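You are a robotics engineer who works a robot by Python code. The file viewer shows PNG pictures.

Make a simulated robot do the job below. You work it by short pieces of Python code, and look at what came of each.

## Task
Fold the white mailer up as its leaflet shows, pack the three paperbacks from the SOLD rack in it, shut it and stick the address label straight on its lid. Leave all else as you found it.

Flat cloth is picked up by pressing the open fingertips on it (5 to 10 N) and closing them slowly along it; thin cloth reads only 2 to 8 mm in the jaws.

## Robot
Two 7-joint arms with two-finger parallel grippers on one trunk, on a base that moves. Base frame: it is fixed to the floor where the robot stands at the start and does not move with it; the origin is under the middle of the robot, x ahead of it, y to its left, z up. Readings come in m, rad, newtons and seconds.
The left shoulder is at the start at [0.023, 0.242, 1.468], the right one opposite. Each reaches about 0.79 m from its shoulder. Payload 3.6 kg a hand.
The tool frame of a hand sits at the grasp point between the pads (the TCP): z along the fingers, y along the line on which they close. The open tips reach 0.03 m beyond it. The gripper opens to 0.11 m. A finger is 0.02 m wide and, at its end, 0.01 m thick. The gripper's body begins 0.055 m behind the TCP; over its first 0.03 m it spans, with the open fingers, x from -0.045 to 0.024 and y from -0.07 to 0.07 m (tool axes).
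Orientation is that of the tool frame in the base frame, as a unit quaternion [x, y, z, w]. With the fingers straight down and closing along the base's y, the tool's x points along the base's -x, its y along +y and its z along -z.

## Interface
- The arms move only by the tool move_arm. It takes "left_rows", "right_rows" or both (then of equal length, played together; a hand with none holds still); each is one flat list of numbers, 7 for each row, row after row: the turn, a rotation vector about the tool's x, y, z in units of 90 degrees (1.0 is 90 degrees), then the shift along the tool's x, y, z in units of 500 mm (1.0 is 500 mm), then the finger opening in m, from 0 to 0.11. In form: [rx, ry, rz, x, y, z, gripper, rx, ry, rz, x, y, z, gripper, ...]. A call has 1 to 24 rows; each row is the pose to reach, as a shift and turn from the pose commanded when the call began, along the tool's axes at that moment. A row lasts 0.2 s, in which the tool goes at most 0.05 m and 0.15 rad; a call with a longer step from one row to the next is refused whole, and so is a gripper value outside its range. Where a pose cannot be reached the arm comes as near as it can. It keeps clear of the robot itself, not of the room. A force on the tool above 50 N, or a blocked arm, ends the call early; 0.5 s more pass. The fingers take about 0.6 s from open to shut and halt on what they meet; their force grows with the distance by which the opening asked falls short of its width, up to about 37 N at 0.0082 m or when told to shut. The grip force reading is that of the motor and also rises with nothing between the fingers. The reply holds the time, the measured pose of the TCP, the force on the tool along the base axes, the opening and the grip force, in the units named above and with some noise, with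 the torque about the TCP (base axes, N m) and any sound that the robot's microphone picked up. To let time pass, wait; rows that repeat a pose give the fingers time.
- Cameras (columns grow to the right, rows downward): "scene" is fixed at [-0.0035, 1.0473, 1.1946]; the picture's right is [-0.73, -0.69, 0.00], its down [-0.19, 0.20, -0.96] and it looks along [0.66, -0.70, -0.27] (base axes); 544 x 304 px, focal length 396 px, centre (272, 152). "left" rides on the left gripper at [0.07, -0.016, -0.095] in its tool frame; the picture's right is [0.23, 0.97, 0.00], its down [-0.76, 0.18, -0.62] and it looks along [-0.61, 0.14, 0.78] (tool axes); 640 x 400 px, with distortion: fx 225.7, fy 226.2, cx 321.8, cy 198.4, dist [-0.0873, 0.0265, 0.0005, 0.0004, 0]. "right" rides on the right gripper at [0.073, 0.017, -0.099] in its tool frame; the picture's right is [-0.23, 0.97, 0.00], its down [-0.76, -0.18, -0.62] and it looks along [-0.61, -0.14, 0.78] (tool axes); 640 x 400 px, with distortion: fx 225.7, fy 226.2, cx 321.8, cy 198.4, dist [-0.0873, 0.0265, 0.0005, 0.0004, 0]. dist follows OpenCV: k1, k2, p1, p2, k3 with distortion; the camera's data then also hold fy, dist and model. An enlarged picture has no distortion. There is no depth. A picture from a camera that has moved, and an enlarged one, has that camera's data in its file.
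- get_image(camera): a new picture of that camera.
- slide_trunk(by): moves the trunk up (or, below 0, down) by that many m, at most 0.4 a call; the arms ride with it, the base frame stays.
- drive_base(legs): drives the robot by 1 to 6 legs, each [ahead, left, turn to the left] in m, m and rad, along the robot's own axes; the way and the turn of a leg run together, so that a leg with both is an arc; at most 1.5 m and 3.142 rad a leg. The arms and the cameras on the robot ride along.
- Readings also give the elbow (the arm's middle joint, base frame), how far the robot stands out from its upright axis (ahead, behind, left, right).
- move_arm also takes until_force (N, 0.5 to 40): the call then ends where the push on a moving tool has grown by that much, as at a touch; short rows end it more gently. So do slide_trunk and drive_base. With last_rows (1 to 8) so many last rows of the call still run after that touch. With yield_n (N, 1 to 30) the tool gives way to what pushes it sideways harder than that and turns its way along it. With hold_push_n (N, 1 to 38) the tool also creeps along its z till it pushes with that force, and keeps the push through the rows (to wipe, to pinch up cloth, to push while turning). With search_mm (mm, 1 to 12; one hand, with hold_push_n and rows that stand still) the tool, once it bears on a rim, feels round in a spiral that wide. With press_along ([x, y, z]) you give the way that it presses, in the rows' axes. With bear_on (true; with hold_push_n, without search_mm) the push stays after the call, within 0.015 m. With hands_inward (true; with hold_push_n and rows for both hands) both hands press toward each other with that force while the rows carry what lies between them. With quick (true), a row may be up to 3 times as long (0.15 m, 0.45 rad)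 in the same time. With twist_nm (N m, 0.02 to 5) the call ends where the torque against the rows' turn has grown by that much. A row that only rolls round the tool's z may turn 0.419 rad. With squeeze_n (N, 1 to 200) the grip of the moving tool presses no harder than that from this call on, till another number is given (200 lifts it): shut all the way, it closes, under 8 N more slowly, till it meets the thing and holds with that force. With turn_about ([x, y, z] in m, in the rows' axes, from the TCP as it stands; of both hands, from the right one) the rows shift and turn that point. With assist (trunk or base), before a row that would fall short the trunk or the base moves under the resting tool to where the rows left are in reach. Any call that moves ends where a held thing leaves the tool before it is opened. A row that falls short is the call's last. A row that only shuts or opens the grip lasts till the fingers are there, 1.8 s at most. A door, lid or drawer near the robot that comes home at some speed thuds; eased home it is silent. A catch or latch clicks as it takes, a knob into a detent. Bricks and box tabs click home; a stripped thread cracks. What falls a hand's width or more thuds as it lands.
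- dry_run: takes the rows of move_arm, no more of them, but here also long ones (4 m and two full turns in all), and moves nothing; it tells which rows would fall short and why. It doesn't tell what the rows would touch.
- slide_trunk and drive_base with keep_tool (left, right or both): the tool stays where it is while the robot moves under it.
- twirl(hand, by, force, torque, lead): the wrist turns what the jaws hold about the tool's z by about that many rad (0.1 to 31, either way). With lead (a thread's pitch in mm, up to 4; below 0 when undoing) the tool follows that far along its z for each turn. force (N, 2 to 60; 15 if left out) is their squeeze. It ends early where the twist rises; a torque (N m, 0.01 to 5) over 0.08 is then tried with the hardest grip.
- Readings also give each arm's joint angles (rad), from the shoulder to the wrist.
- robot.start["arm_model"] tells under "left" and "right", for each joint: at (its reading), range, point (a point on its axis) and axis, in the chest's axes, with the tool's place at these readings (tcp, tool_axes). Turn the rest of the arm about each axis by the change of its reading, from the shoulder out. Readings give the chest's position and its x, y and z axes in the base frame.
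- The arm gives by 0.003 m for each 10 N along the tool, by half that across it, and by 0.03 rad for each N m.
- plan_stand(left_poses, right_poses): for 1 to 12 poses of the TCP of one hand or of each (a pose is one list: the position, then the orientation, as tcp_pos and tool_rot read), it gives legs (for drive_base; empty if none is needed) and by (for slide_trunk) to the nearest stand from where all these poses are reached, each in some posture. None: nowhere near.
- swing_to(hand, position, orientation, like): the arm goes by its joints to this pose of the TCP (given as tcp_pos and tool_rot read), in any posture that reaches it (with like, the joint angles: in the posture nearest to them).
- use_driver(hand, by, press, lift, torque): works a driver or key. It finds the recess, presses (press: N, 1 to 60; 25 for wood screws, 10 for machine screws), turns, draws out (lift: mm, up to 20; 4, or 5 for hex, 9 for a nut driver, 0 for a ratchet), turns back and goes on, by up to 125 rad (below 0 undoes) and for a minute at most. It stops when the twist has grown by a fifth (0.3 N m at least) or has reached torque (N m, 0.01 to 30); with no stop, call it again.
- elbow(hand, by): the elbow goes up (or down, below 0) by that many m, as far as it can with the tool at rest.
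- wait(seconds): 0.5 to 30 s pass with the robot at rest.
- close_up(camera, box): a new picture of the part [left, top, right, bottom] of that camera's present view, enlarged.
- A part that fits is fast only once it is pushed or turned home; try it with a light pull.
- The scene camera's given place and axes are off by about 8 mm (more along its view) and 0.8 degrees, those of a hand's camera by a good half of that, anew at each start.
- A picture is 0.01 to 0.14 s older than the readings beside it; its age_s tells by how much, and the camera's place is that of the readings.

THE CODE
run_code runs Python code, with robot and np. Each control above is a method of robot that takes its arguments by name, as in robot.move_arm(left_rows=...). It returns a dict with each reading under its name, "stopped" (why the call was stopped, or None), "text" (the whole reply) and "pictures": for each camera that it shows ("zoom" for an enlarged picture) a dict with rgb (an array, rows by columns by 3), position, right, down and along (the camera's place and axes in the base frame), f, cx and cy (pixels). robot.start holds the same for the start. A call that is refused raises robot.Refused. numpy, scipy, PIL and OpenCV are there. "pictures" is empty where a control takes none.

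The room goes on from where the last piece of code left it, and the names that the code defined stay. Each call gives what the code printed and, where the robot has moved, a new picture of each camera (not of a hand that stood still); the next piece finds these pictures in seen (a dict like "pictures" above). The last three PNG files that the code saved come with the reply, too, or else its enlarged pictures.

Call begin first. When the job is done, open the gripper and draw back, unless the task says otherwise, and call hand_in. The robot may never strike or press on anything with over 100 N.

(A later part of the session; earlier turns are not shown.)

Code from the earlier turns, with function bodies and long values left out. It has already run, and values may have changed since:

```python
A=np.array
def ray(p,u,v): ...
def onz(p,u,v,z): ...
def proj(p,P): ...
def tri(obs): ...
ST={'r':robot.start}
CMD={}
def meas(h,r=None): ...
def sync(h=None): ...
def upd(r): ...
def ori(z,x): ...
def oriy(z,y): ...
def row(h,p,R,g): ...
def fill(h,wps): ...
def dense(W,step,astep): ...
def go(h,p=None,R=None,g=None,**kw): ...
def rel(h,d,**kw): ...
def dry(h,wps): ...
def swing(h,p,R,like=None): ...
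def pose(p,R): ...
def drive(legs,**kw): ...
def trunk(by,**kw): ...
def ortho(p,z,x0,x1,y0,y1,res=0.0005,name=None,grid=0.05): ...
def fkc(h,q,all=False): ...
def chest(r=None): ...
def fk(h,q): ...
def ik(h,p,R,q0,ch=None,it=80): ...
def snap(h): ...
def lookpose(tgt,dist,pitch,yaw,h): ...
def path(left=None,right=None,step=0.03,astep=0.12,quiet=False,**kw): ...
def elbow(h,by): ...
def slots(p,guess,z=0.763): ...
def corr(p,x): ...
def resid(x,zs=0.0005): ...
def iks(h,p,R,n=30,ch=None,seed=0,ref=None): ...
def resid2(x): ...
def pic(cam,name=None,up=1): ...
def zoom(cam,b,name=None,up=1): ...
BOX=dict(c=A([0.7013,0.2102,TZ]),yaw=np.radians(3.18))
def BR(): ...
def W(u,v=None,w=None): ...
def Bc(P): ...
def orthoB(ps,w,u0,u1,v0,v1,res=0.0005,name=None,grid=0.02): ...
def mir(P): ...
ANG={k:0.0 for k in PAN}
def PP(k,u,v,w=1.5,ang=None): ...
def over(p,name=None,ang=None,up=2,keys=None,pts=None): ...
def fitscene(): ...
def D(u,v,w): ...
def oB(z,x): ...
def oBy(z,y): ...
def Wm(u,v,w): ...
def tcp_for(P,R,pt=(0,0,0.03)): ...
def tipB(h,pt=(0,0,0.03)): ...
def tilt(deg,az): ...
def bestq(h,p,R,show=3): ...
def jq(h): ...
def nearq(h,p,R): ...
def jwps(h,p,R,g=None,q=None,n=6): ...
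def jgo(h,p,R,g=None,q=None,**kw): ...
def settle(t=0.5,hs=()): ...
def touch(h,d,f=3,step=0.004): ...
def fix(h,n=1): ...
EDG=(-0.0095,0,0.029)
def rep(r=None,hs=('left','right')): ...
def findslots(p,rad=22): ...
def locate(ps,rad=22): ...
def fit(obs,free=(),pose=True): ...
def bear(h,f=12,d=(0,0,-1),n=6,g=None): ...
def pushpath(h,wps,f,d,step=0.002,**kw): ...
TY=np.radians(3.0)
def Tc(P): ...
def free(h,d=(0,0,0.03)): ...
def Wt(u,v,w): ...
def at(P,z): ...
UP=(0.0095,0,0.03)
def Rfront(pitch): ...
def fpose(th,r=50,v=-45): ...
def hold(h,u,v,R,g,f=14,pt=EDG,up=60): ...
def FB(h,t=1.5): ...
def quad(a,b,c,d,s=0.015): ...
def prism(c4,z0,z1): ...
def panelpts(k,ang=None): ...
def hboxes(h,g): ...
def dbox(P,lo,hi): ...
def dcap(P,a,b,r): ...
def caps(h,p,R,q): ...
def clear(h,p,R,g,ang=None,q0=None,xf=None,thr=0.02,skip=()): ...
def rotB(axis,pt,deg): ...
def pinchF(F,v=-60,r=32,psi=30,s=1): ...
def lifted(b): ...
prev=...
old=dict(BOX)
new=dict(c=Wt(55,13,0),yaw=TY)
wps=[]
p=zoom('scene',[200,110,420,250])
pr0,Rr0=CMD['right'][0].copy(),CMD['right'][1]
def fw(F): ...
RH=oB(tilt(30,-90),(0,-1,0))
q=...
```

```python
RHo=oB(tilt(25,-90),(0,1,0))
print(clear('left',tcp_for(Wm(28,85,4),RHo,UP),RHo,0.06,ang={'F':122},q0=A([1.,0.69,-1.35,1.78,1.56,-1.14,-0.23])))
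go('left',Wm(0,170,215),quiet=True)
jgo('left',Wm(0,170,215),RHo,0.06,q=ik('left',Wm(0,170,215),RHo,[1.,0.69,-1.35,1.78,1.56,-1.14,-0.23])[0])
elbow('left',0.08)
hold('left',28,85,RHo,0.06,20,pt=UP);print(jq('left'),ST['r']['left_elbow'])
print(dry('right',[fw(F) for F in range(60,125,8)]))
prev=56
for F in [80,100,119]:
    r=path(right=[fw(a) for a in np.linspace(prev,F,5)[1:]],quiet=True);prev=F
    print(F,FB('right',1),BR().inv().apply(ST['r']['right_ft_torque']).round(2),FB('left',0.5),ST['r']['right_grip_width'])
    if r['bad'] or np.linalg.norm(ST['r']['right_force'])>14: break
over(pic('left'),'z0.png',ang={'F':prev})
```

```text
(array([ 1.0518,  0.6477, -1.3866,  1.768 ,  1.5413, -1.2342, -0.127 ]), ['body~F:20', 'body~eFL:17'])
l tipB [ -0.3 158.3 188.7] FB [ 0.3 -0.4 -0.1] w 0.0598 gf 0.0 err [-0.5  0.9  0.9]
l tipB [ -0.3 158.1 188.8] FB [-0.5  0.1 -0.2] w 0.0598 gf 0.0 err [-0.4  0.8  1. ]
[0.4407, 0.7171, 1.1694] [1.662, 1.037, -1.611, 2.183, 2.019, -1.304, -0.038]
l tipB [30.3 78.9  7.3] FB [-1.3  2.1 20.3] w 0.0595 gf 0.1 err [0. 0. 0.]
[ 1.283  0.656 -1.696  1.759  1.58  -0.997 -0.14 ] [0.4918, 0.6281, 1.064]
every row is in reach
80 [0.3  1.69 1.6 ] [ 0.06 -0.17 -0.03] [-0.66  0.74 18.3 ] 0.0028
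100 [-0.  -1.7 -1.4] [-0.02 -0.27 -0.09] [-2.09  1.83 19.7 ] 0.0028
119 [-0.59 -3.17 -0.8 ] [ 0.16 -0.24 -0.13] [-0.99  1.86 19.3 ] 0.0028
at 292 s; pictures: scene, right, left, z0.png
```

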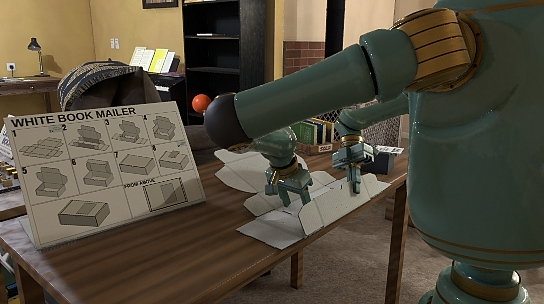

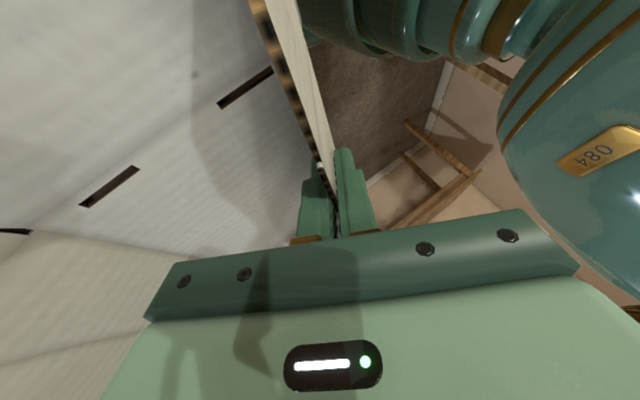

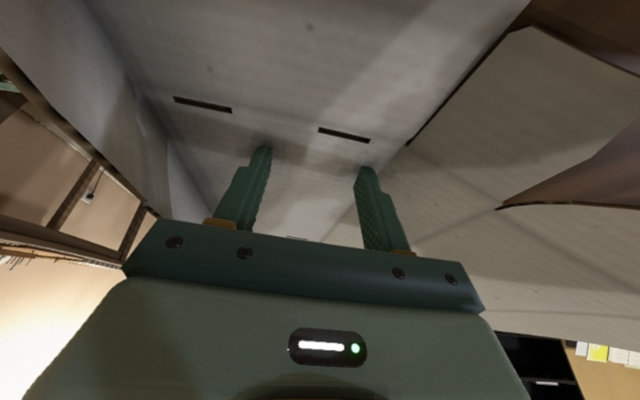

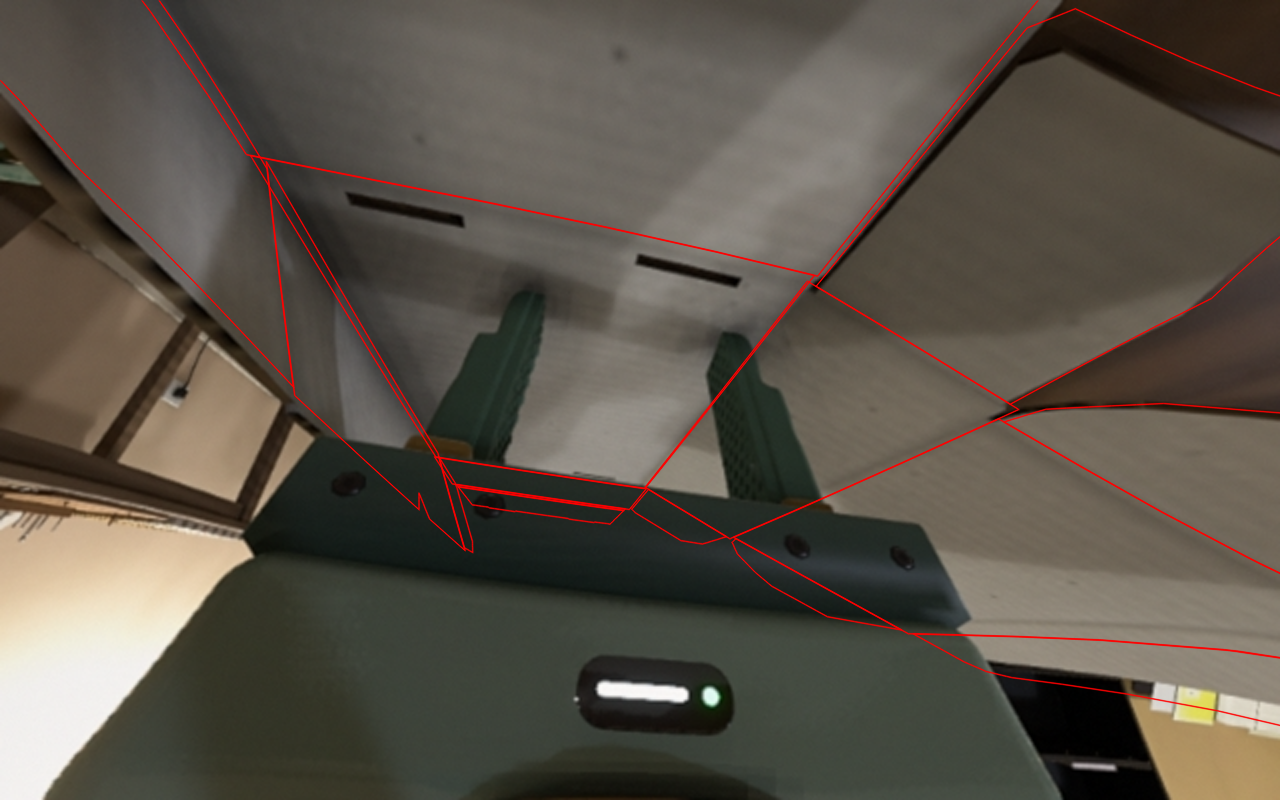

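```python
path(right=[fw(a) for a in [110,100,90,85]],quiet=True);print(FB('right',1),BR().inv().apply(ST['r']['right_ft_torque']).round(2))
go('right',g=0.035,quiet=True);settle(1.5)
pl=pic('left');ps=zoom('scene',[250,150,400,250])
over(pl,'z0.png',ang={'F':85});over(ps,'z1.png',ang={'F':85})
```

```text
[ 1.12 -1.37  3.1 ] [-0.27 -0.09  0.02]
at 296 s; pictures: scene, right, z0.png, z1.png
```

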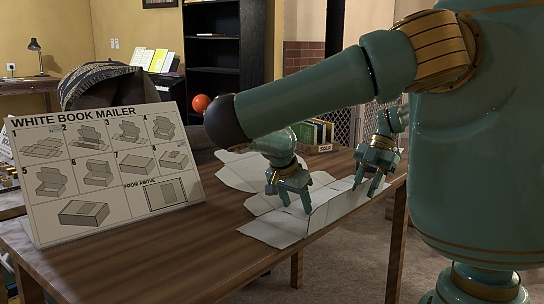

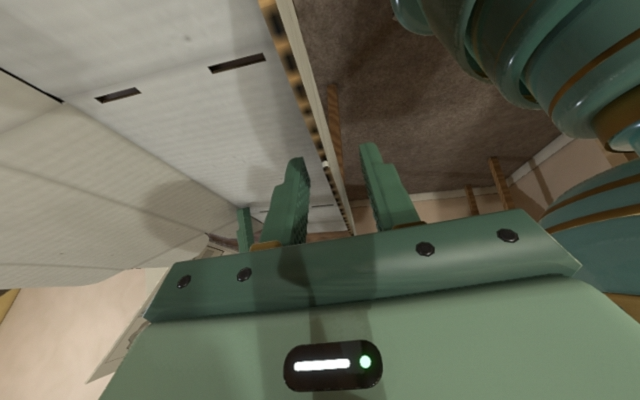

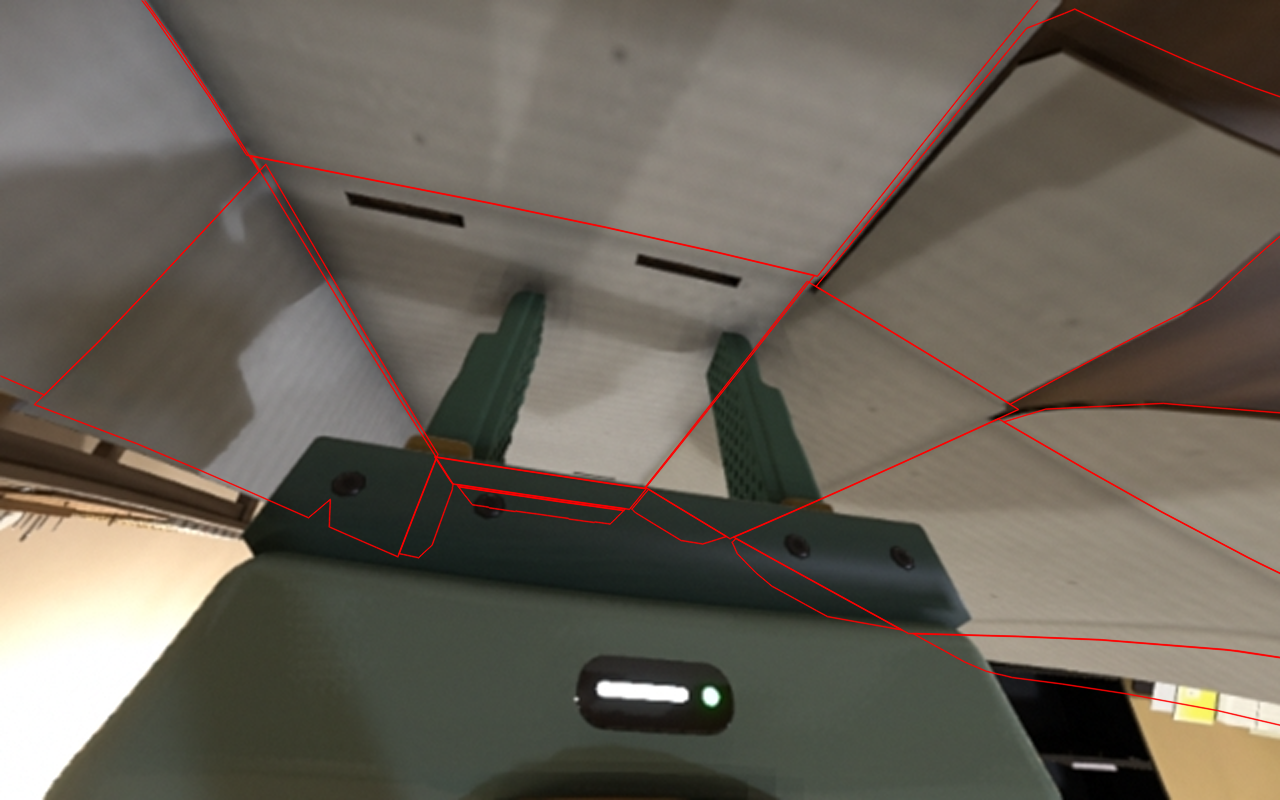

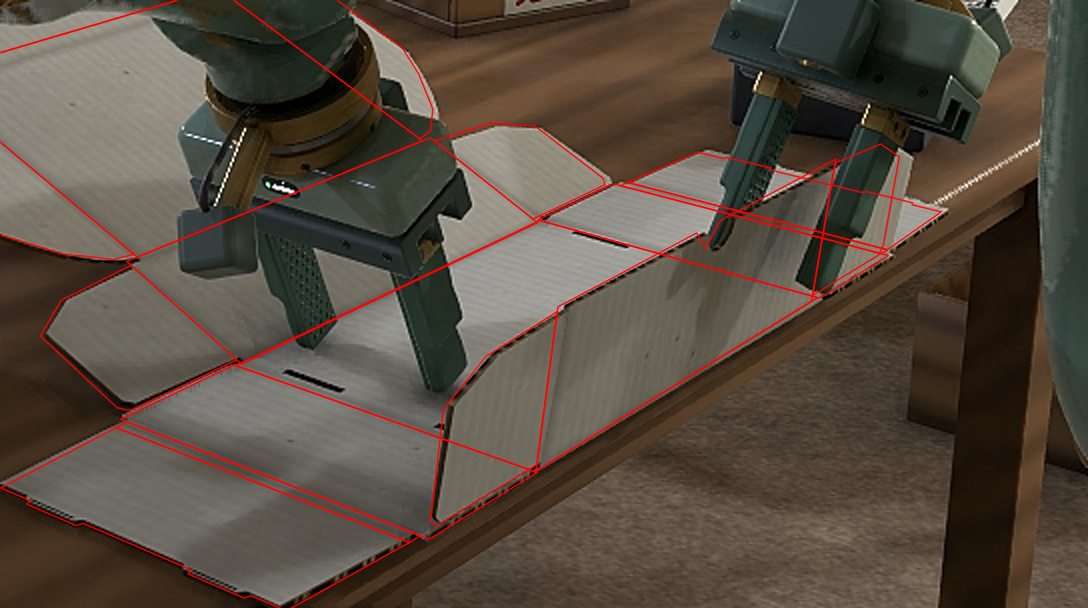

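```python
go('right',g=0.0,quiet=True);settle(0.6)
path(right=[fw(a) for a in [95,105,115,120,124.5]],quiet=True);print(FB('right',1),BR().inv().apply(ST['r']['right_ft_torque']).round(2))
path(right=[fw(a) for a in [115,105,95,90]],quiet=True)
go('right',g=0.035,quiet=True);settle(0.5)
go('right',CMD['right'][0]-CMD['right'][1].apply([0,0,0.075]),quiet=True);settle(1)
pl=pic('left');ps=zoom('scene',[250,150,400,250])
over(pic('right'),'z0.png',ang={'F':90});over(ps,'z1.png',ang={'F':90})
```

```text
[ 0.91 -3.16  0.1 ] [ 0.16 -0.27 -0.25]
at 307 s; pictures: scene, right, z0.png, z1.png
```

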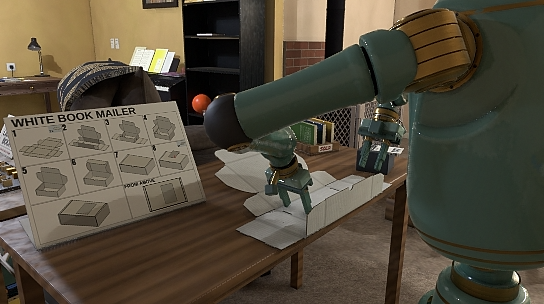

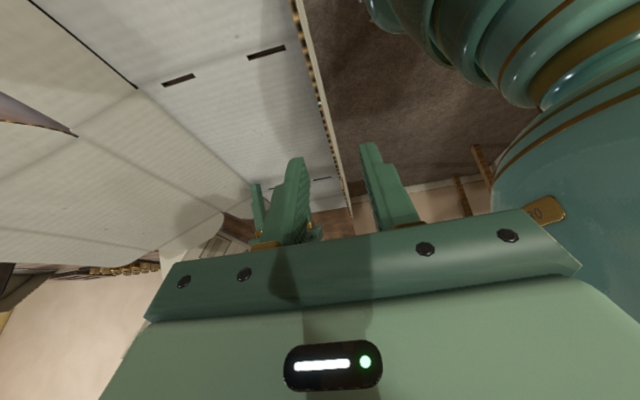

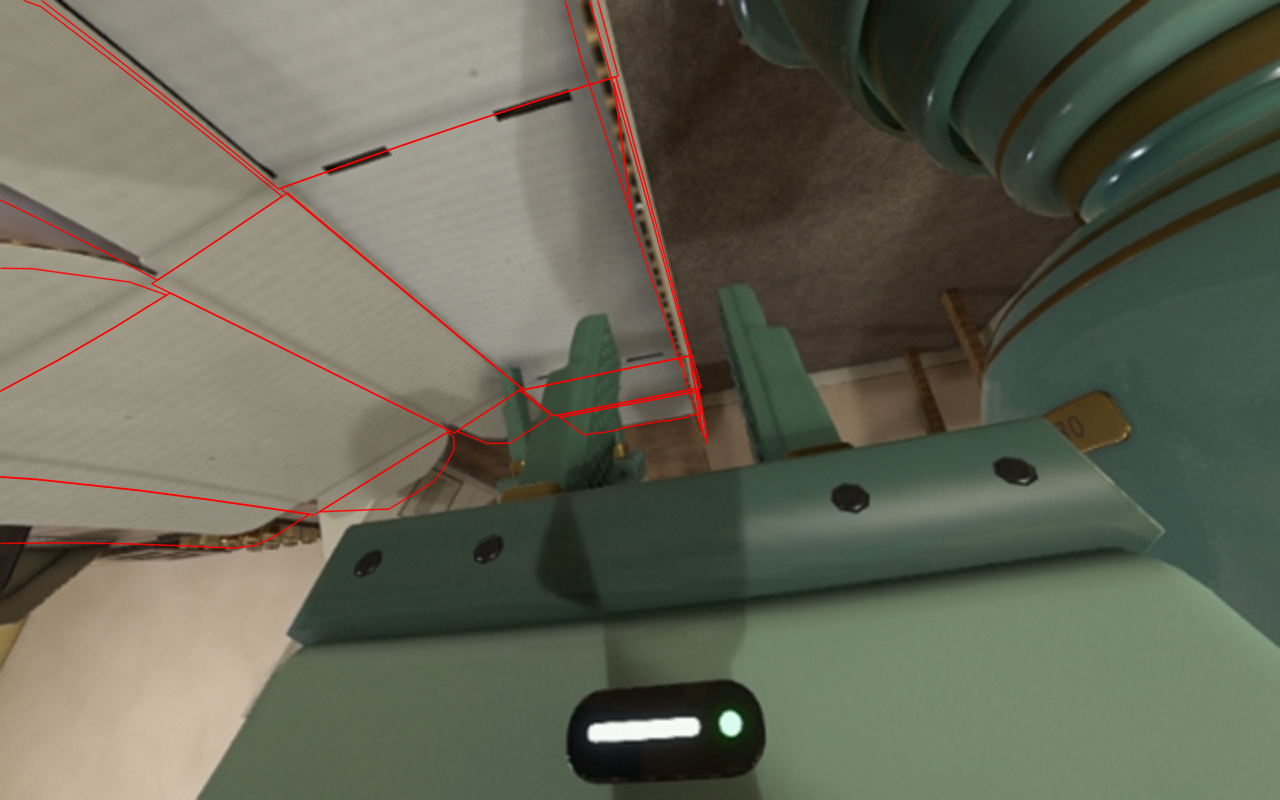

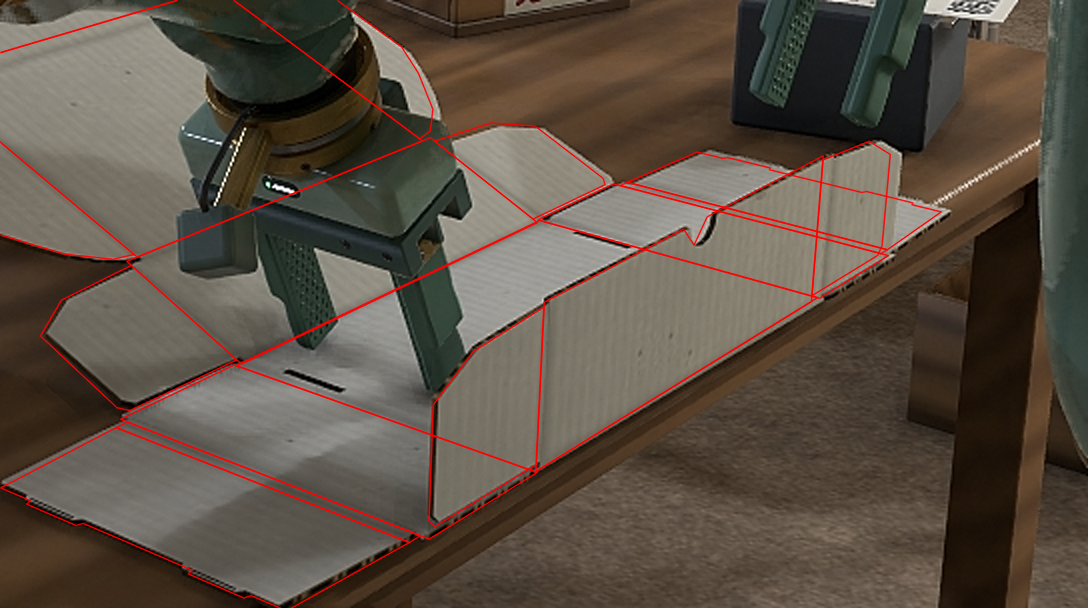

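```python
ANG['F']=89
def azel(az,el): a=np.radians(az);e=np.radians(el);return A([np.cos(a)*np.cos(e),np.sin(a)*np.cos(e),-np.sin(e)])
def bpt(th,r,v,off):
    t=np.radians(th);return Wm(77+r*np.cos(t)+off*np.sin(t),v,1.5+r*np.sin(t)-off*np.cos(t))
def b1(th,off=14,v=-135):
    R=oB(azel(np.interp(th,[24,90],[72,95]),20),(0,0,1));return tcp_for(bpt(th,170,v,off),R),R
def chk(h,f,vals,angf,g=0.0,q=None,**kw):
    for a in vals:
        p,R=f(a)
        if q is None: q=bestq(h,p,R,0)
        q,o=clear(h,p,R,g,ang=angf(a),q0=q,**kw);print(h[0],a,q.round(2),fk(h,q)[2][3].round(2),o)
    return q
print(chk('right',lambda v:b1(24,34,v),[-200,-170,-135],lambda a:{}))
chk('right',b1,[24,45,70,92],lambda a:{'B':a,'lid':2})
chk('left',lambda a:(tcp_for(Wm(-3,85,4),RHo,UP),RHo),[70,92],lambda a:{'B':a,'lid':4},0.08,jq('left'))
RHs=oB(tilt(45,-90),(0,1,0))
chk('left',lambda a:(tcp_for(Wm(-3,178,4),RHs,UP),RHs),[122],lambda a:{'B':a,'lid':6},0.08,jq('left'))
RHs2=oB(tilt(45,-90),(0,-1,0))
chk('left',lambda a:(tcp_for(Wm(-3,178,4),RHs2,EDG),RHs2),[122],lambda a:{'B':a,'lid':6},0.08)
RHs3=oB(tilt(33,-90),(0,1,0))
chk('left',lambda a:(tcp_for(Wm(-3,186,4),RHs3,UP),RHs3),[122],lambda a:{'B':a,'lid':6},0.08,jq('left'))
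```

```text
r -200 [ 1.34  0.42 -2.06  0.46 -0.08  1.38 -2.51] [ 0.52 -0.12  1.06] ['NOIK 0.049']
r -170 [ 1.25  0.41 -1.65  0.46 -0.46  1.3  -2.38] [ 0.52 -0.12  1.04] ['NOIK 0.038']
r -135 [ 1.19  0.36 -1.44  0.46 -0.67  1.25 -2.3 ] [ 0.52 -0.1   1.03] ['NOIK 0.030', 'F+~dR:2', 'F-~dR:-3']
[ 1.195   0.3563 -1.4353  0.4649 -0.6696  1.2525 -2.2984]
r 24 [ 1.37  0.34 -2.13  0.5   0.03  1.26 -2.45] [ 0.53 -0.1   1.06] ['NOIK 0.015', 'f+~dR:-2', 'f-~dR:-3', 'F+~dR:-6', 'F-~dR:-7']
r 45 [ 1.49  0.41 -2.19  0.63 -0.06  1.37 -2.46] [ 0.54 -0.12  1.09] ['f+~dR:1', 'f-~dR:-2', 'F+~dR:-3', 'F-~dR:-6']
r 70 [ 1.68  0.6  -2.24  1.06 -0.13  1.3  -2.46] [ 0.52 -0.18  1.15] ['f-~dR:2', 'F-~dR:-5']
r 92 [ 1.78  0.72 -2.29  1.33 -0.19  1.26 -2.48] [ 0.5  -0.21  1.17] []
l 70 [ 1.27  0.69 -1.72  1.88  1.48 -1.   -0.01] [0.48 0.64 1.06] ['body~F:17', 'body~eFL:16']
l 92 [ 1.27  0.69 -1.72  1.88  1.48 -1.   -0.01] [0.48 0.64 1.06] ['body~F:17', 'body~B:19', 'body~lid:11', 'body~eFL:16', 'body~eBL:18', 'body~dL:11', 'fore~dL:15', 'wrist~dL:19']
l 122 [ 1.05  1.05 -1.57  1.81  2.09 -0.7  -1.04] [0.39 0.72 1.07] ['F+~eBL:-1']
l 122 [ 0.3   0.74 -0.47  1.81  1.82 -1.4   2.4 ] [0.31 0.66 0.95] ['F-~eBL:-1', 'f+~sL:2', 'f-~sL:2']
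l 122 [ 1.18  1.02 -1.66  1.9   1.75 -0.81 -0.59] [0.41 0.71 1.08] ['F+~eBL:-2', 'bump~dL:16']
at 307 s; pictures: none, as the robot has not moved
```

```python
free('left',(0,0.02,0.10))
jgo('right',Wm(-30,-190,190),oB(azel(60,45),(0,0,1)),0.0,squeeze_n=200)
drive([[0.07,0,0]],keep_tool='both')
locate([zoom('scene',[250,170,400,240]),pic('left'),pic('right')])
chk('right',lambda v:b1(24,42,v),[-210,-135],lambda a:{},q=jq('right'))
chk('right',lambda a:b1(a,20),[24,45,70,88],lambda a:{'B':a,'lid':2},q=jq('right'))
chk('left',lambda a:(tcp_for(Wm(-3,85,4),RHo,UP),RHo),[70,88],lambda a:{'B':a,'lid':4},0.08,jq('left'))
```

```text
Traceback (most recent call last):
  File "code49", line 2, in <module>
    jgo('right',Wm(-30,-190,190),oB(azel(60,45),(0,0,1)),0.0,squeeze_n=200)
    ~~~^^^^^^^^^^^^^^^^^^^^^^^^^^^^^^^^^^^^^^^^^^^^^^^^^^^^^^^^^^^^^^^^^^^^
  File "code22", line 20, in jgo
    r=path(**{h:jwps(h,p,R,g,q)},step=0.045,astep=0.145,**kw)
                ~~~~^^^^^^^^^^^
  File "code22", line 14, in jwps
    if q is None: raise Exception('no ik '+h)
                  ^^^^^^^^^^^^^^^^^^^^^^^^^^^
Exception: no ik right
at 309 s; pictures: scene, left
```

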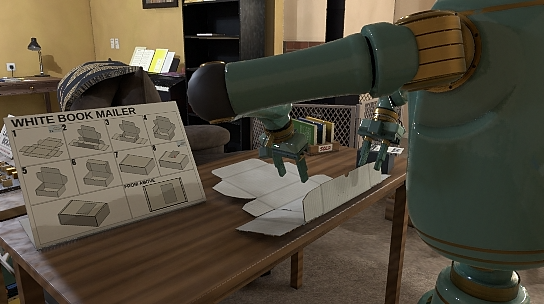

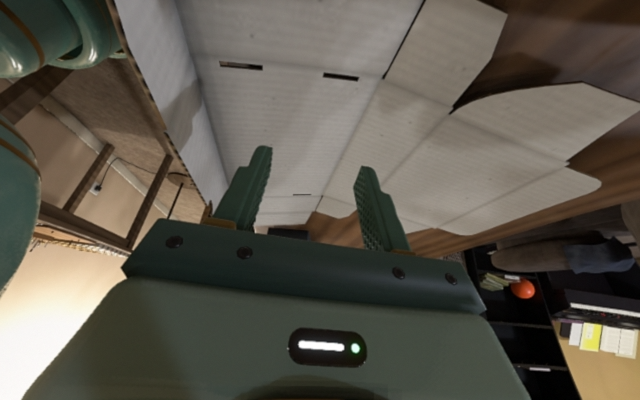

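```python
go('right',Wm(-20,-190,170),g=0.0,squeeze_n=200)
RHr=oB(tilt(20,90),(0,-1,0))
jgo('right',Wm(45,-130,170),RHr,0.0)
drive([[0.07,0,0]],keep_tool='both')
go('right',tcp_for(Wm(35,-75,60),RHr,UP),quiet=True)
go('right',tcp_for(Wm(32,-75,7),RHr,UP),step=0.008,quiet=True);touch('right',[0,0,-0.01],2)
p=zoom('scene',[200,120,420,250]);locate([zoom('scene',[250,170,400,240]),pic('left'),pic('right')]);over(p,'z0.png')
print(jq('right'),jq('left'))
```

```text
r tipB [ -22.2 -176.   144.7] FB [ 0.3 -0.  -0.4] w 0.0001 gf 25.4 err [-2.3 -1.   0.7]
r tipB [  42.9 -119.3  140.7] FB [-0.4  0.6  0.9] w 0.0001 gf 25.5 err [-2.   0.3 -1.1]
l tipB [29.9 97.9 99. ] FB [-0.4  0.3 -0.4] w 0.06 gf 0.0 err [0. 0. 0.]
r tipB [  42.6 -120.8  141.2] FB [-0.3  0.   1. ] w 0.0001 gf 25.0 err [0. 0. 0.]
[0.2503, 0.2196, -0.001] [0.457, 0.307, 0.525, 0.528] [0.301, 0.2214, 1.1821]
r tipB [ 33.6 -65.4   5.3] FB [ 0.4 -0.3  1.7] w 0.0001 gf 25.4 err [0. 0. 0.]
scene {0: array([ -3.8, -10.8])}
left {0: array([ -4.1, -10. ]), 1: array([ -3.9, -13.6])}
right {2: array([  7. , -10.5]), 3: array([  7.4, -14.1])}
BOX [0.5987 0.2031 0.76  ] 6.16
[ 1.262  0.656 -1.723  1.932  1.487 -1.15   0.005] [ 1.428  0.862 -1.689  2.213  1.585 -1.161  0.176]
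at 319 s; pictures: scene, right, z0.png
```

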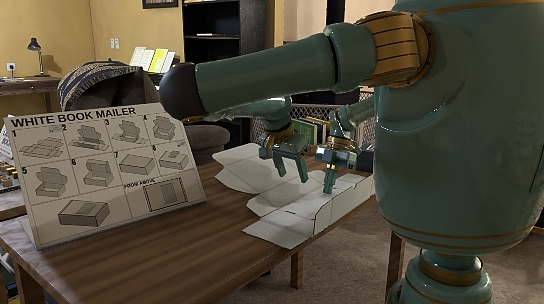

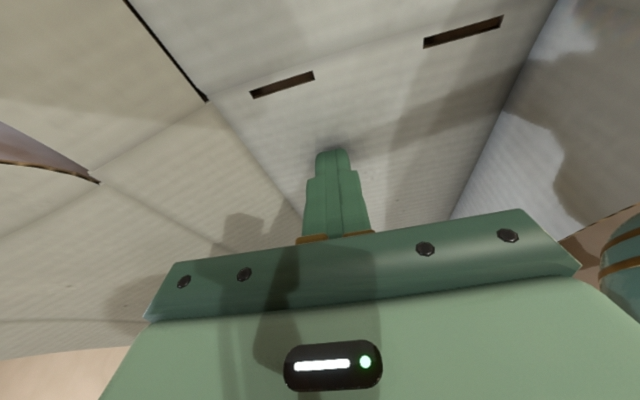

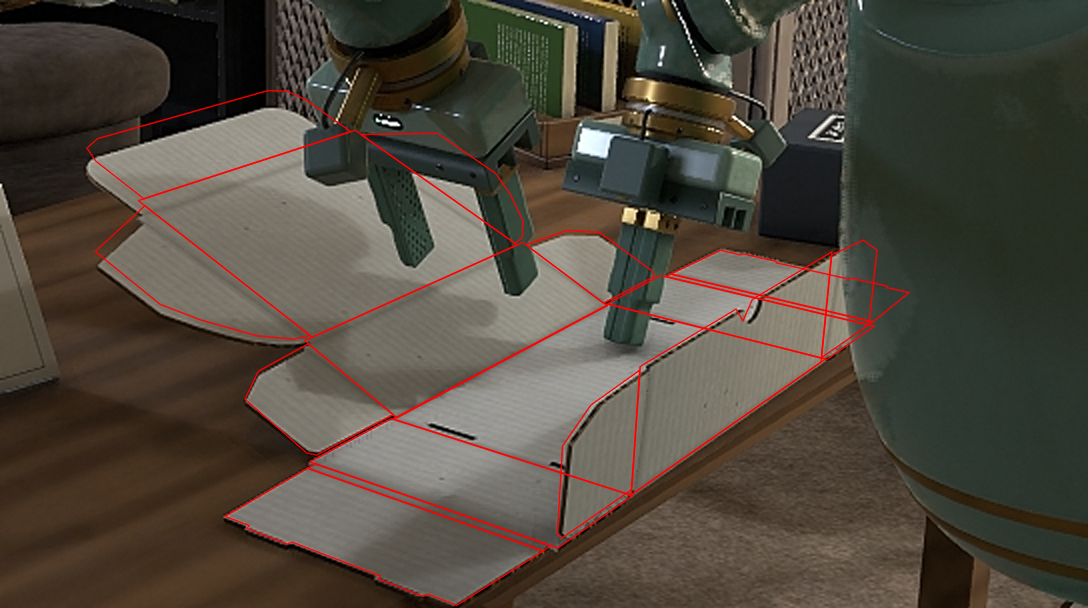

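```python
ANG.update(F=87.5,B=23,lid=-3)
RHo=oB(tilt(28,-90),(0,1,0))
hold('left',-3,88,RHo,0.08,28,pt=UP,up=90)
free('right',(0,-0.03,0.13))
chk('right',lambda v:b1(21,42,v),[-230,-180,-135],lambda a:{},q=jq('right'))
chk('right',lambda a:b1(a,20),[24,45,70,88],lambda a:{'B':a,'lid':0},q=jq('right'))
print(clear('left',*meas('left'),0.08,ang={'B':88,'lid':3}))
```

```text
l tipB [-3.  79.2  7.8] FB [-0.9  5.2 30.2] w 0.08 gf 0.0 err [0. 0. 0.]
r -230 [ 1.23  0.5  -1.85  0.46 -0.33  1.47 -2.57] [ 0.57 -0.15  1.04] ['NOIK 0.029', 'body~rack:17', 'bump~table:11']
r -180 [ 1.16  0.41 -1.62  0.41 -0.55  1.43 -2.49] [ 0.57 -0.12  1.02] ['NOIK 0.010', 'bump~table:11', 'lim[ 1.16  0.41 -1.62  0.41 -0.55  1.43 -2.49]']
r -135 [ 1.15  0.33 -1.62  0.39 -0.54  1.37 -2.46] [ 0.58 -0.09  1.02] ['bump~table:11', 'lim[ 1.15  0.33 -1.62  0.39 -0.54  1.37 -2.46]']
r 24 [ 1.38  0.48 -2.15  0.79  0.06  1.15 -2.53] [ 0.59 -0.14  1.07] ['f+~dR:-0', 'f-~dR:-1', 'F+~dR:-5', 'F-~dR:-6']
r 45 [ 1.56  0.59 -2.21  1.05 -0.02  1.16 -2.5 ] [ 0.59 -0.18  1.12] ['f-~dR:-1', 'F+~dR:-2', 'F-~dR:-7']
r 70 [ 1.73  0.73 -2.28  1.33 -0.12  1.18 -2.49] [ 0.57 -0.21  1.17] ['F-~dR:-3']
r 88 [ 1.82  0.81 -2.33  1.51 -0.2   1.19 -2.49] [ 0.55 -0.23  1.18] []
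(array([ 1.1459,  0.7692, -1.7329,  2.1185,  1.1701, -0.981 ,  0.2639]), ['f+~base:1', 'f-~base:2', 'body~F:19', 'body~eFL:17'])
at 325 s; pictures: scene, right, left
```

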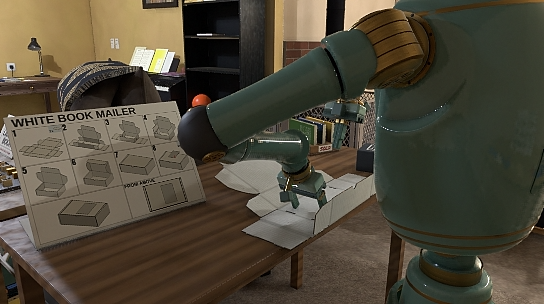

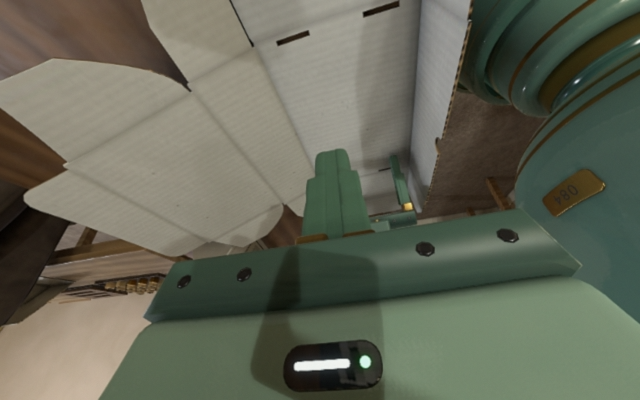

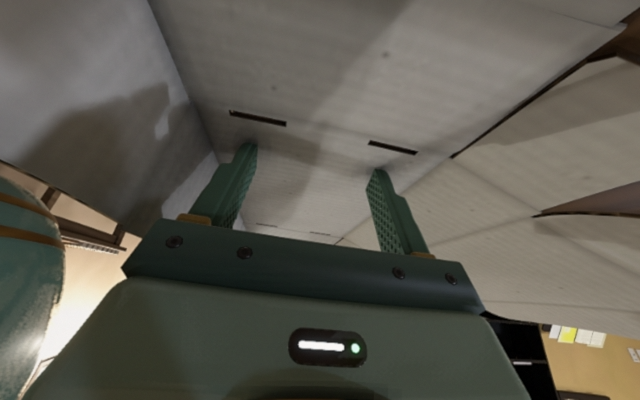

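```python
def b1(th,off=None,v=None):
    off=np.interp(th,[21,30,45,88],[46,32,24,18]) if off is None else off
    v=np.interp(th,[21,45],[-150,-135]) if v is None else v
    R=oB(azel(np.interp(th,[21,45,88],[47,68,95]),np.interp(th,[21,45,88],[35,26,20])),(0,0,1));return tcp_for(bpt(th,168,v,off),R),R
chk('right',lambda v:b1(21,46,v),[-210,-180,-150],lambda a:{},q=jq('right'))
chk('right',b1,[25,30,45,70,88],lambda a:{'B':a,'lid':0},q=jq('right'))
p,R=b1(21,46,-210)
jgo('right',Wm(120,-200,170),R);jgo('right',p+[0,0,0.1],R)
go('right',p,R,step=0.02);settle(0.5,['right']);print(jq('right'))
over(pic('right'),'z0.png')
```

```text
r -210 [ 1.6   0.59 -2.46  1.19  0.79  0.52 -2.6 ] [ 0.59 -0.18  1.13] ['lim[ 1.6   0.59 -2.46  1.19  0.79  0.52 -2.6 ]']
r -180 [ 1.58  0.58 -2.39  1.24  0.86  0.42 -2.63] [ 0.59 -0.18  1.12] []
r -150 [ 1.55  0.57 -2.31  1.28  0.92  0.31 -2.68] [ 0.59 -0.17  1.12] ['F-~dR:-5']
r 25 [ 1.57  0.6  -2.28  1.3   0.69  0.35 -2.52] [ 0.59 -0.18  1.12] ['F+~dR:0', 'F-~dR:-7']
r 30 [ 1.63  0.61 -2.34  1.33  0.62  0.45 -2.51] [ 0.59 -0.18  1.14] ['f-~dR:3', 'F+~dR:-2', 'F-~dR:-7']
r 45 [ 1.74  0.62 -2.44  1.34  0.42  0.77 -2.55] [ 0.59 -0.19  1.17] ['f-~dR:-1', 'F+~dR:-5', 'F-~dR:-7', 'lim[ 1.74  0.62 -2.44  1.34  0.42  0.77 -2.55]']
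r 70 [ 1.88  0.67 -2.53  1.44  0.16  1.06 -2.6 ] [ 0.58 -0.2   1.2 ] ['f-~dR:3', 'F-~dR:-6', 'lim[ 1.88  0.67 -2.53  1.44  0.16  1.06 -2.6 ]']
r 88 [ 1.92  0.72 -2.54  1.51 -0.03  1.23 -2.66] [ 0.57 -0.21  1.21] ['lim[ 1.92  0.72 -2.54  1.51 -0.03  1.23 -2.66]']
r tipB [ 137.  -181.9  153.2] FB [-0.4  0.9 -0.1] w 0.0001 gf 25.9 err [0.1 0.2 0.4]
r tipB [ 253.1 -213.3  118.7] FB [0.6 0.6 0.3] w 0.0001 gf 25.4 err [ 3.  -3.  -0.2]
r tipB [ 251.6 -210.1   19.1] FB [ 0.4 -0.1  0. ] w 0.0001 gf 25.5 err [ 1.3 -0.1  0.2]
r tipB [ 251.5 -209.9   19.2] FB [0.2 0.4 1.1] w 0.0001 gf 25.8 err [1.2 0.1 0.3]
[ 1.508  0.663 -2.244  1.176  0.457  0.44  -2.361]
at 335 s; pictures: scene, right, z0.png
```

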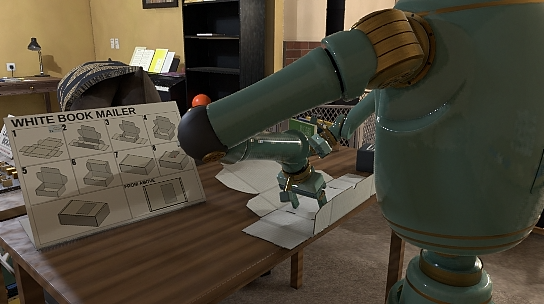

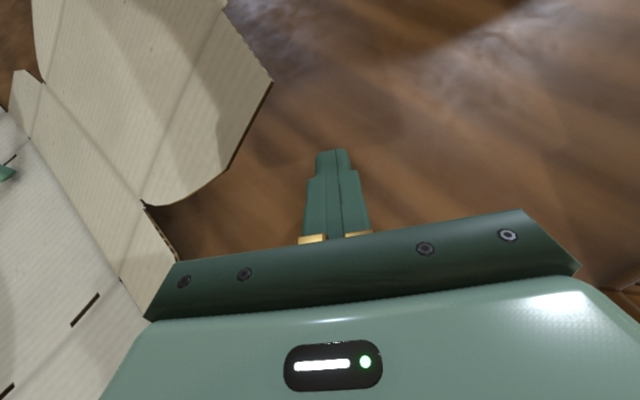

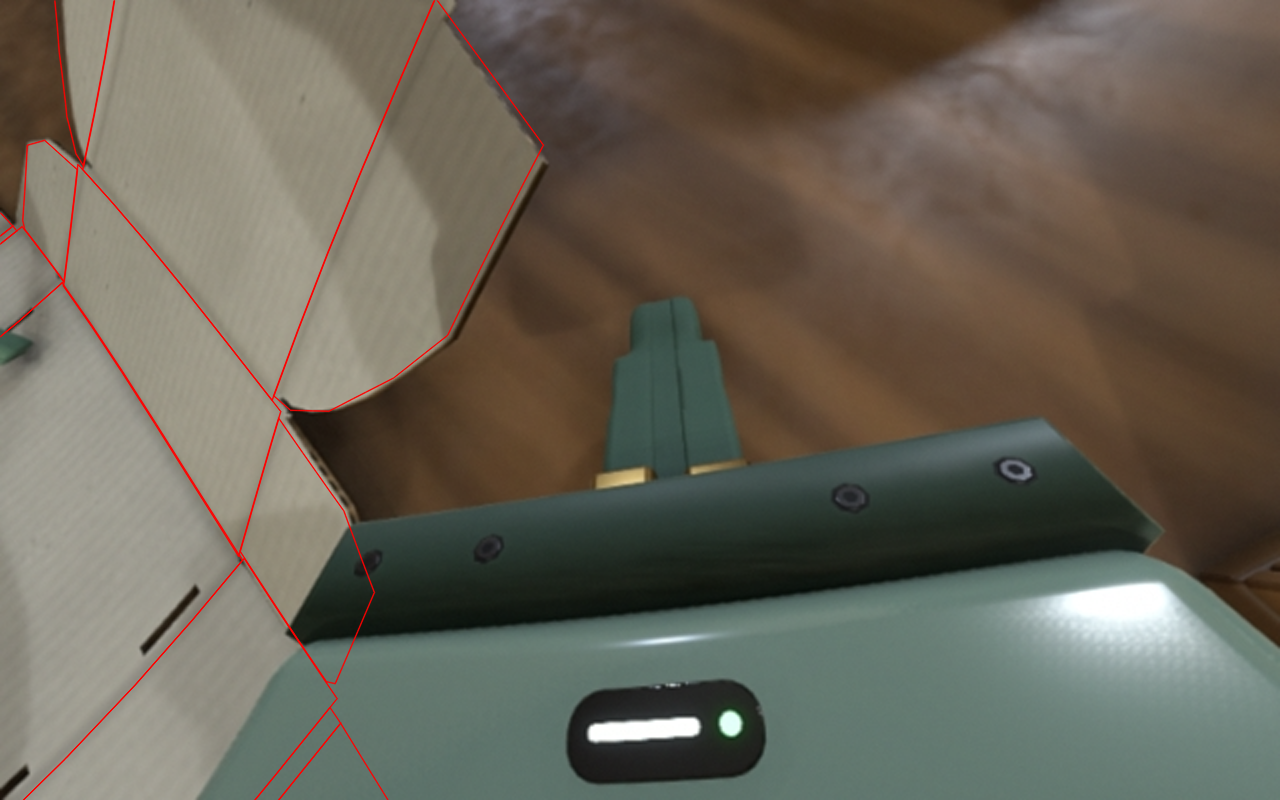

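```python
wps=[b1(21,46,-180)]+[b1(a) for a in [21,25,30,37,45,55,65,75,85,92]]
t=dry('right',wps);print(t)
if 'every row' in t:
    for seg in [wps[:2],wps[2:6],wps[6:9],wps[9:]]:
        r=path(right=seg,step=0.015,astep=0.08);print(FB('left',0.5),jq('right'))
        if r['bad'] or np.linalg.norm(ST['r']['right_force'])>8: break
over(zoom('scene',[200,70,420,250]),'z0.png',ang={'B':85,'lid':3})
```

```text
every row is in reach
r tipB [ 253.2 -150.8   18.6] FB [-0.2 -0.8 -0.8] w 0.0001 gf 25.7 err [ 2.9 -0.5 -0.3]
[-3.29  4.88 28.8 ] [ 1.459  0.618 -2.128  1.264  0.503  0.248 -2.347]
r tipB [ 215.6 -135.1  103.8] FB [ 0.3 -1.1 -0.9] w 0.0001 gf 25.4 err [2.7 0.2 0.3]
[-2.59  4.91 28.6 ] [ 1.634  0.695 -2.224  1.325  0.143  0.721 -2.353]
r tipB [ 143.1 -135.9  159.4] FB [ 1.3 -2.1 -0.2] w 0.0001 gf 25.2 err [ 3.3 -0.5  0.7]
[-2.17  4.16 26.9 ] [ 1.721  0.815 -2.183  1.445 -0.236  1.07  -2.346]
r tipB [  91.9 -135.1  170.8] FB [ 1.1 -0.3 -0.3] w 0.0001 gf 24.9 err [2.7 0.2 0.7]
[-2.92  3.73 26.4 ] [ 1.714  0.895 -2.149  1.553 -0.377  1.176 -2.374]
at 343 s; pictures: scene, right, z0.png
```

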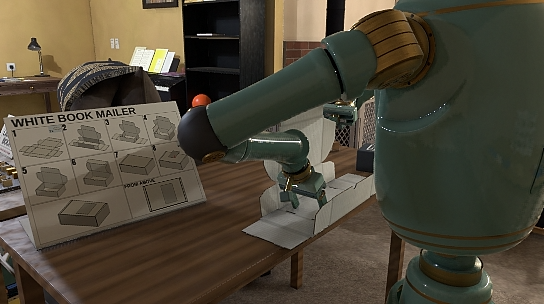

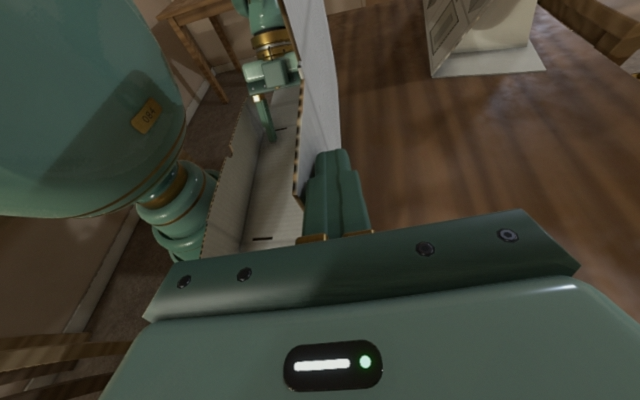

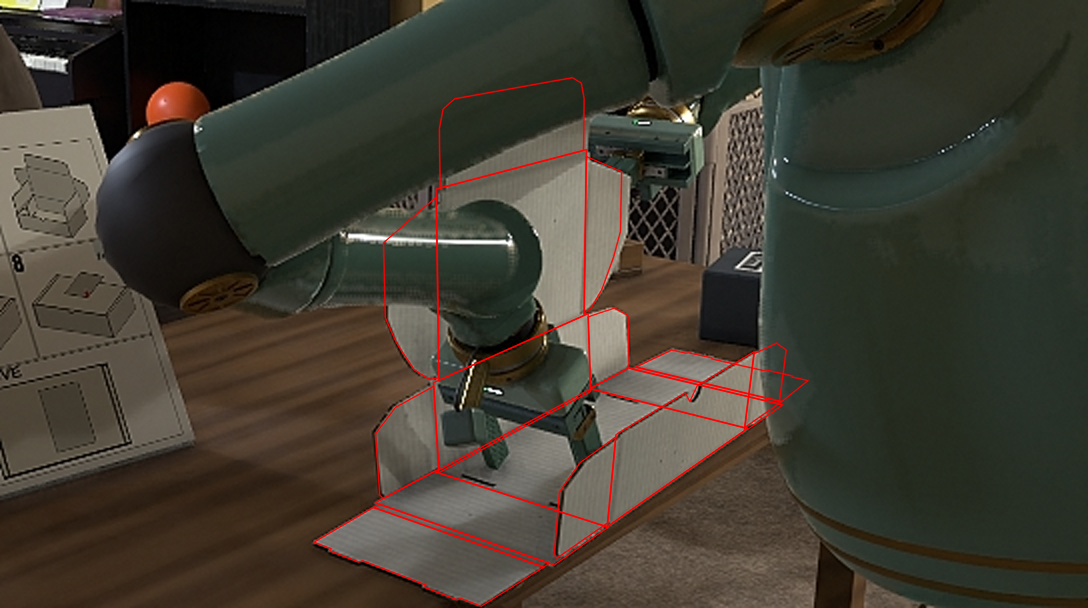

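```python
path(right=[b1(a) for a in [80,70,60,54]],step=0.03,quiet=True);settle(0.5)
free('left',(0,0.0,0.025))
RHs=oB(tilt(38,-90),(0,1,0))
go('left',tcp_for(Wm(-10,150,35),RHo,UP),g=0.075,quiet=True)
ps=zoom('scene',[230,160,390,250]);locate([ps,pic('left')])
hold('left',-12,182,RHs,0.075,30,pt=UP,up=30)
def b2(th):
    R=oB(azel(np.interp(th,[45,88,126],[68,95,100]),np.interp(th,[45,88],[26,20])),(0,0,1));return tcp_for(bpt(th,168,-135,np.interp(th,[45,88],[24,18])),R),R
chk('right',b2,[100,115,126],lambda a:{'B':a-7,'lid':3},q=jq('right'))
print(clear('left',*meas('left'),0.075,ang={'B':120,'lid':4}),jq('left'))
print(dry('right',[b2(a) for a in range(60,127,6)]))
over(zoom('scene',[200,70,420,250]),'z0.png',ang={'B':58,'lid':0})
```

```text
scene {0: array([-3.6,  3.6]), 2: array([-8.6,  3.6])}
left {0: array([-7.3,  5.3]), 1: array([-6. ,  7.2])}
BOX [0.591  0.2075 0.76  ] 5.28
l tipB [-12.2 177.9   9.1] FB [ 0.   3.7 29.3] w 0.0747 gf 0.4 err [0. 0. 0.]
r 100 [ 1.71  0.99 -2.13  1.71 -0.42  1.09 -2.32] [ 0.52 -0.27  1.16] ['f+~dR:3', 'f-~dR:-5', 'F-~dR:-8']
r 115 [ 1.7   1.06 -2.17  1.84 -0.46  1.04 -2.34] [ 0.5  -0.28  1.16] ['f+~dR:1', 'f-~dR:-5', 'F-~dR:-5']
r 126 [ 1.68  1.1  -2.2   1.9  -0.49  1.01 -2.37] [ 0.48 -0.29  1.16] ['f+~dR:1', 'f-~dR:-5', 'F-~dR:-3']
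(array([ 1.0724,  1.1848, -1.7658,  2.1601,  1.3987, -0.5446, -0.4484]), ['f+~sL:2', 'f-~sL:2']) [ 1.073  1.183 -1.765  2.159  1.398 -0.545 -0.447]
every row is in reach
at 351 s; pictures: scene, right, left, z0.png
```

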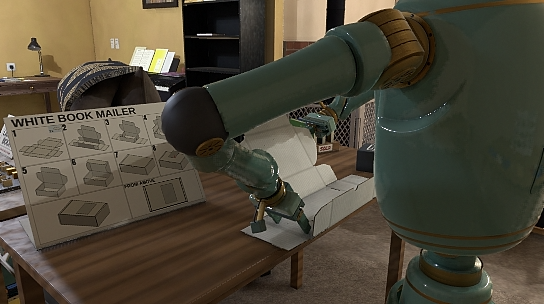

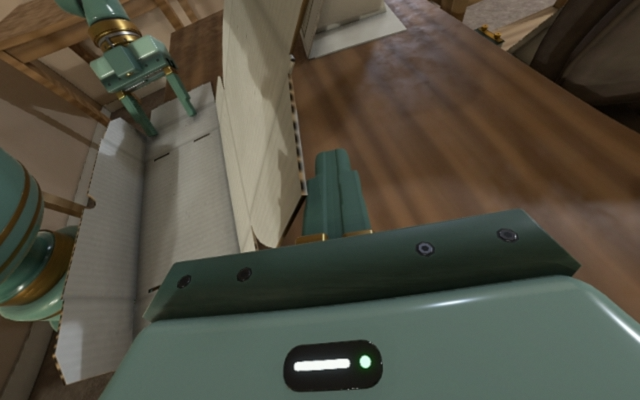

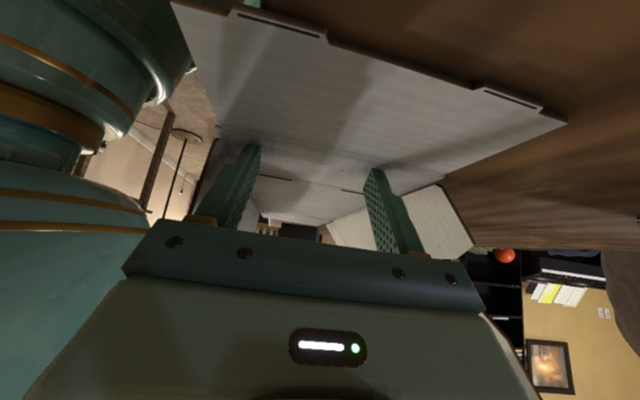

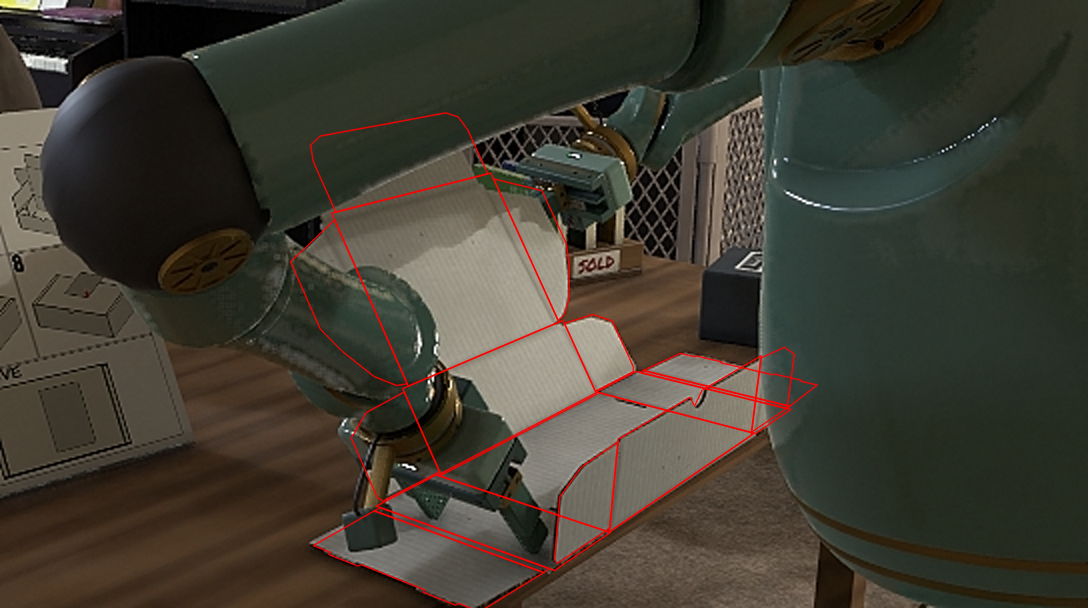

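```python
for seg in [[62,70,80,90],[100,110],[117,123]]:
    r=path(right=[b2(a) for a in seg],step=0.015,astep=0.08);print(FB('left',0.5))
    if r['bad'] or np.linalg.norm(ST['r']['right_force'])>8: break
over(zoom('scene',[230,70,420,250]),'z0.png',ang={'B':116,'lid':3})
path(right=[b2(a) for a in [110,100,90,80]],step=0.02,quiet=True);settle(1)
over(zoom('scene',[230,70,420,250]),'z1.png',ang={'B':89,'lid':0});over(pic('right'),'z2.png',ang={'B':89,'lid':0})
```

```text
r tipB [  97.6 -136.5  169.3] FB [ 0.4 -0.1 -1. ] w 0.0001 gf 25.5 err [ 2.7 -1.2 -0.2]
[ 0.53  4.67 31.3 ]
r tipB [  38.1 -135.1  165.2] FB [ 1.2 -0.  -0.5] w 0.0001 gf 25.6 err [ 1.5  0.  -0.3]
[ 1.26  3.9  30.8 ]
r tipB [   3.3 -136.8  152.5] FB [ 0.7 -1.8 -0.4] w 0.0001 gf 25.4 err [ 2.8 -1.6  0.1]
[ 0.77  3.95 29.3 ]
at 361 s; pictures: scene, right, z0.png, z1.png, z2.png
```

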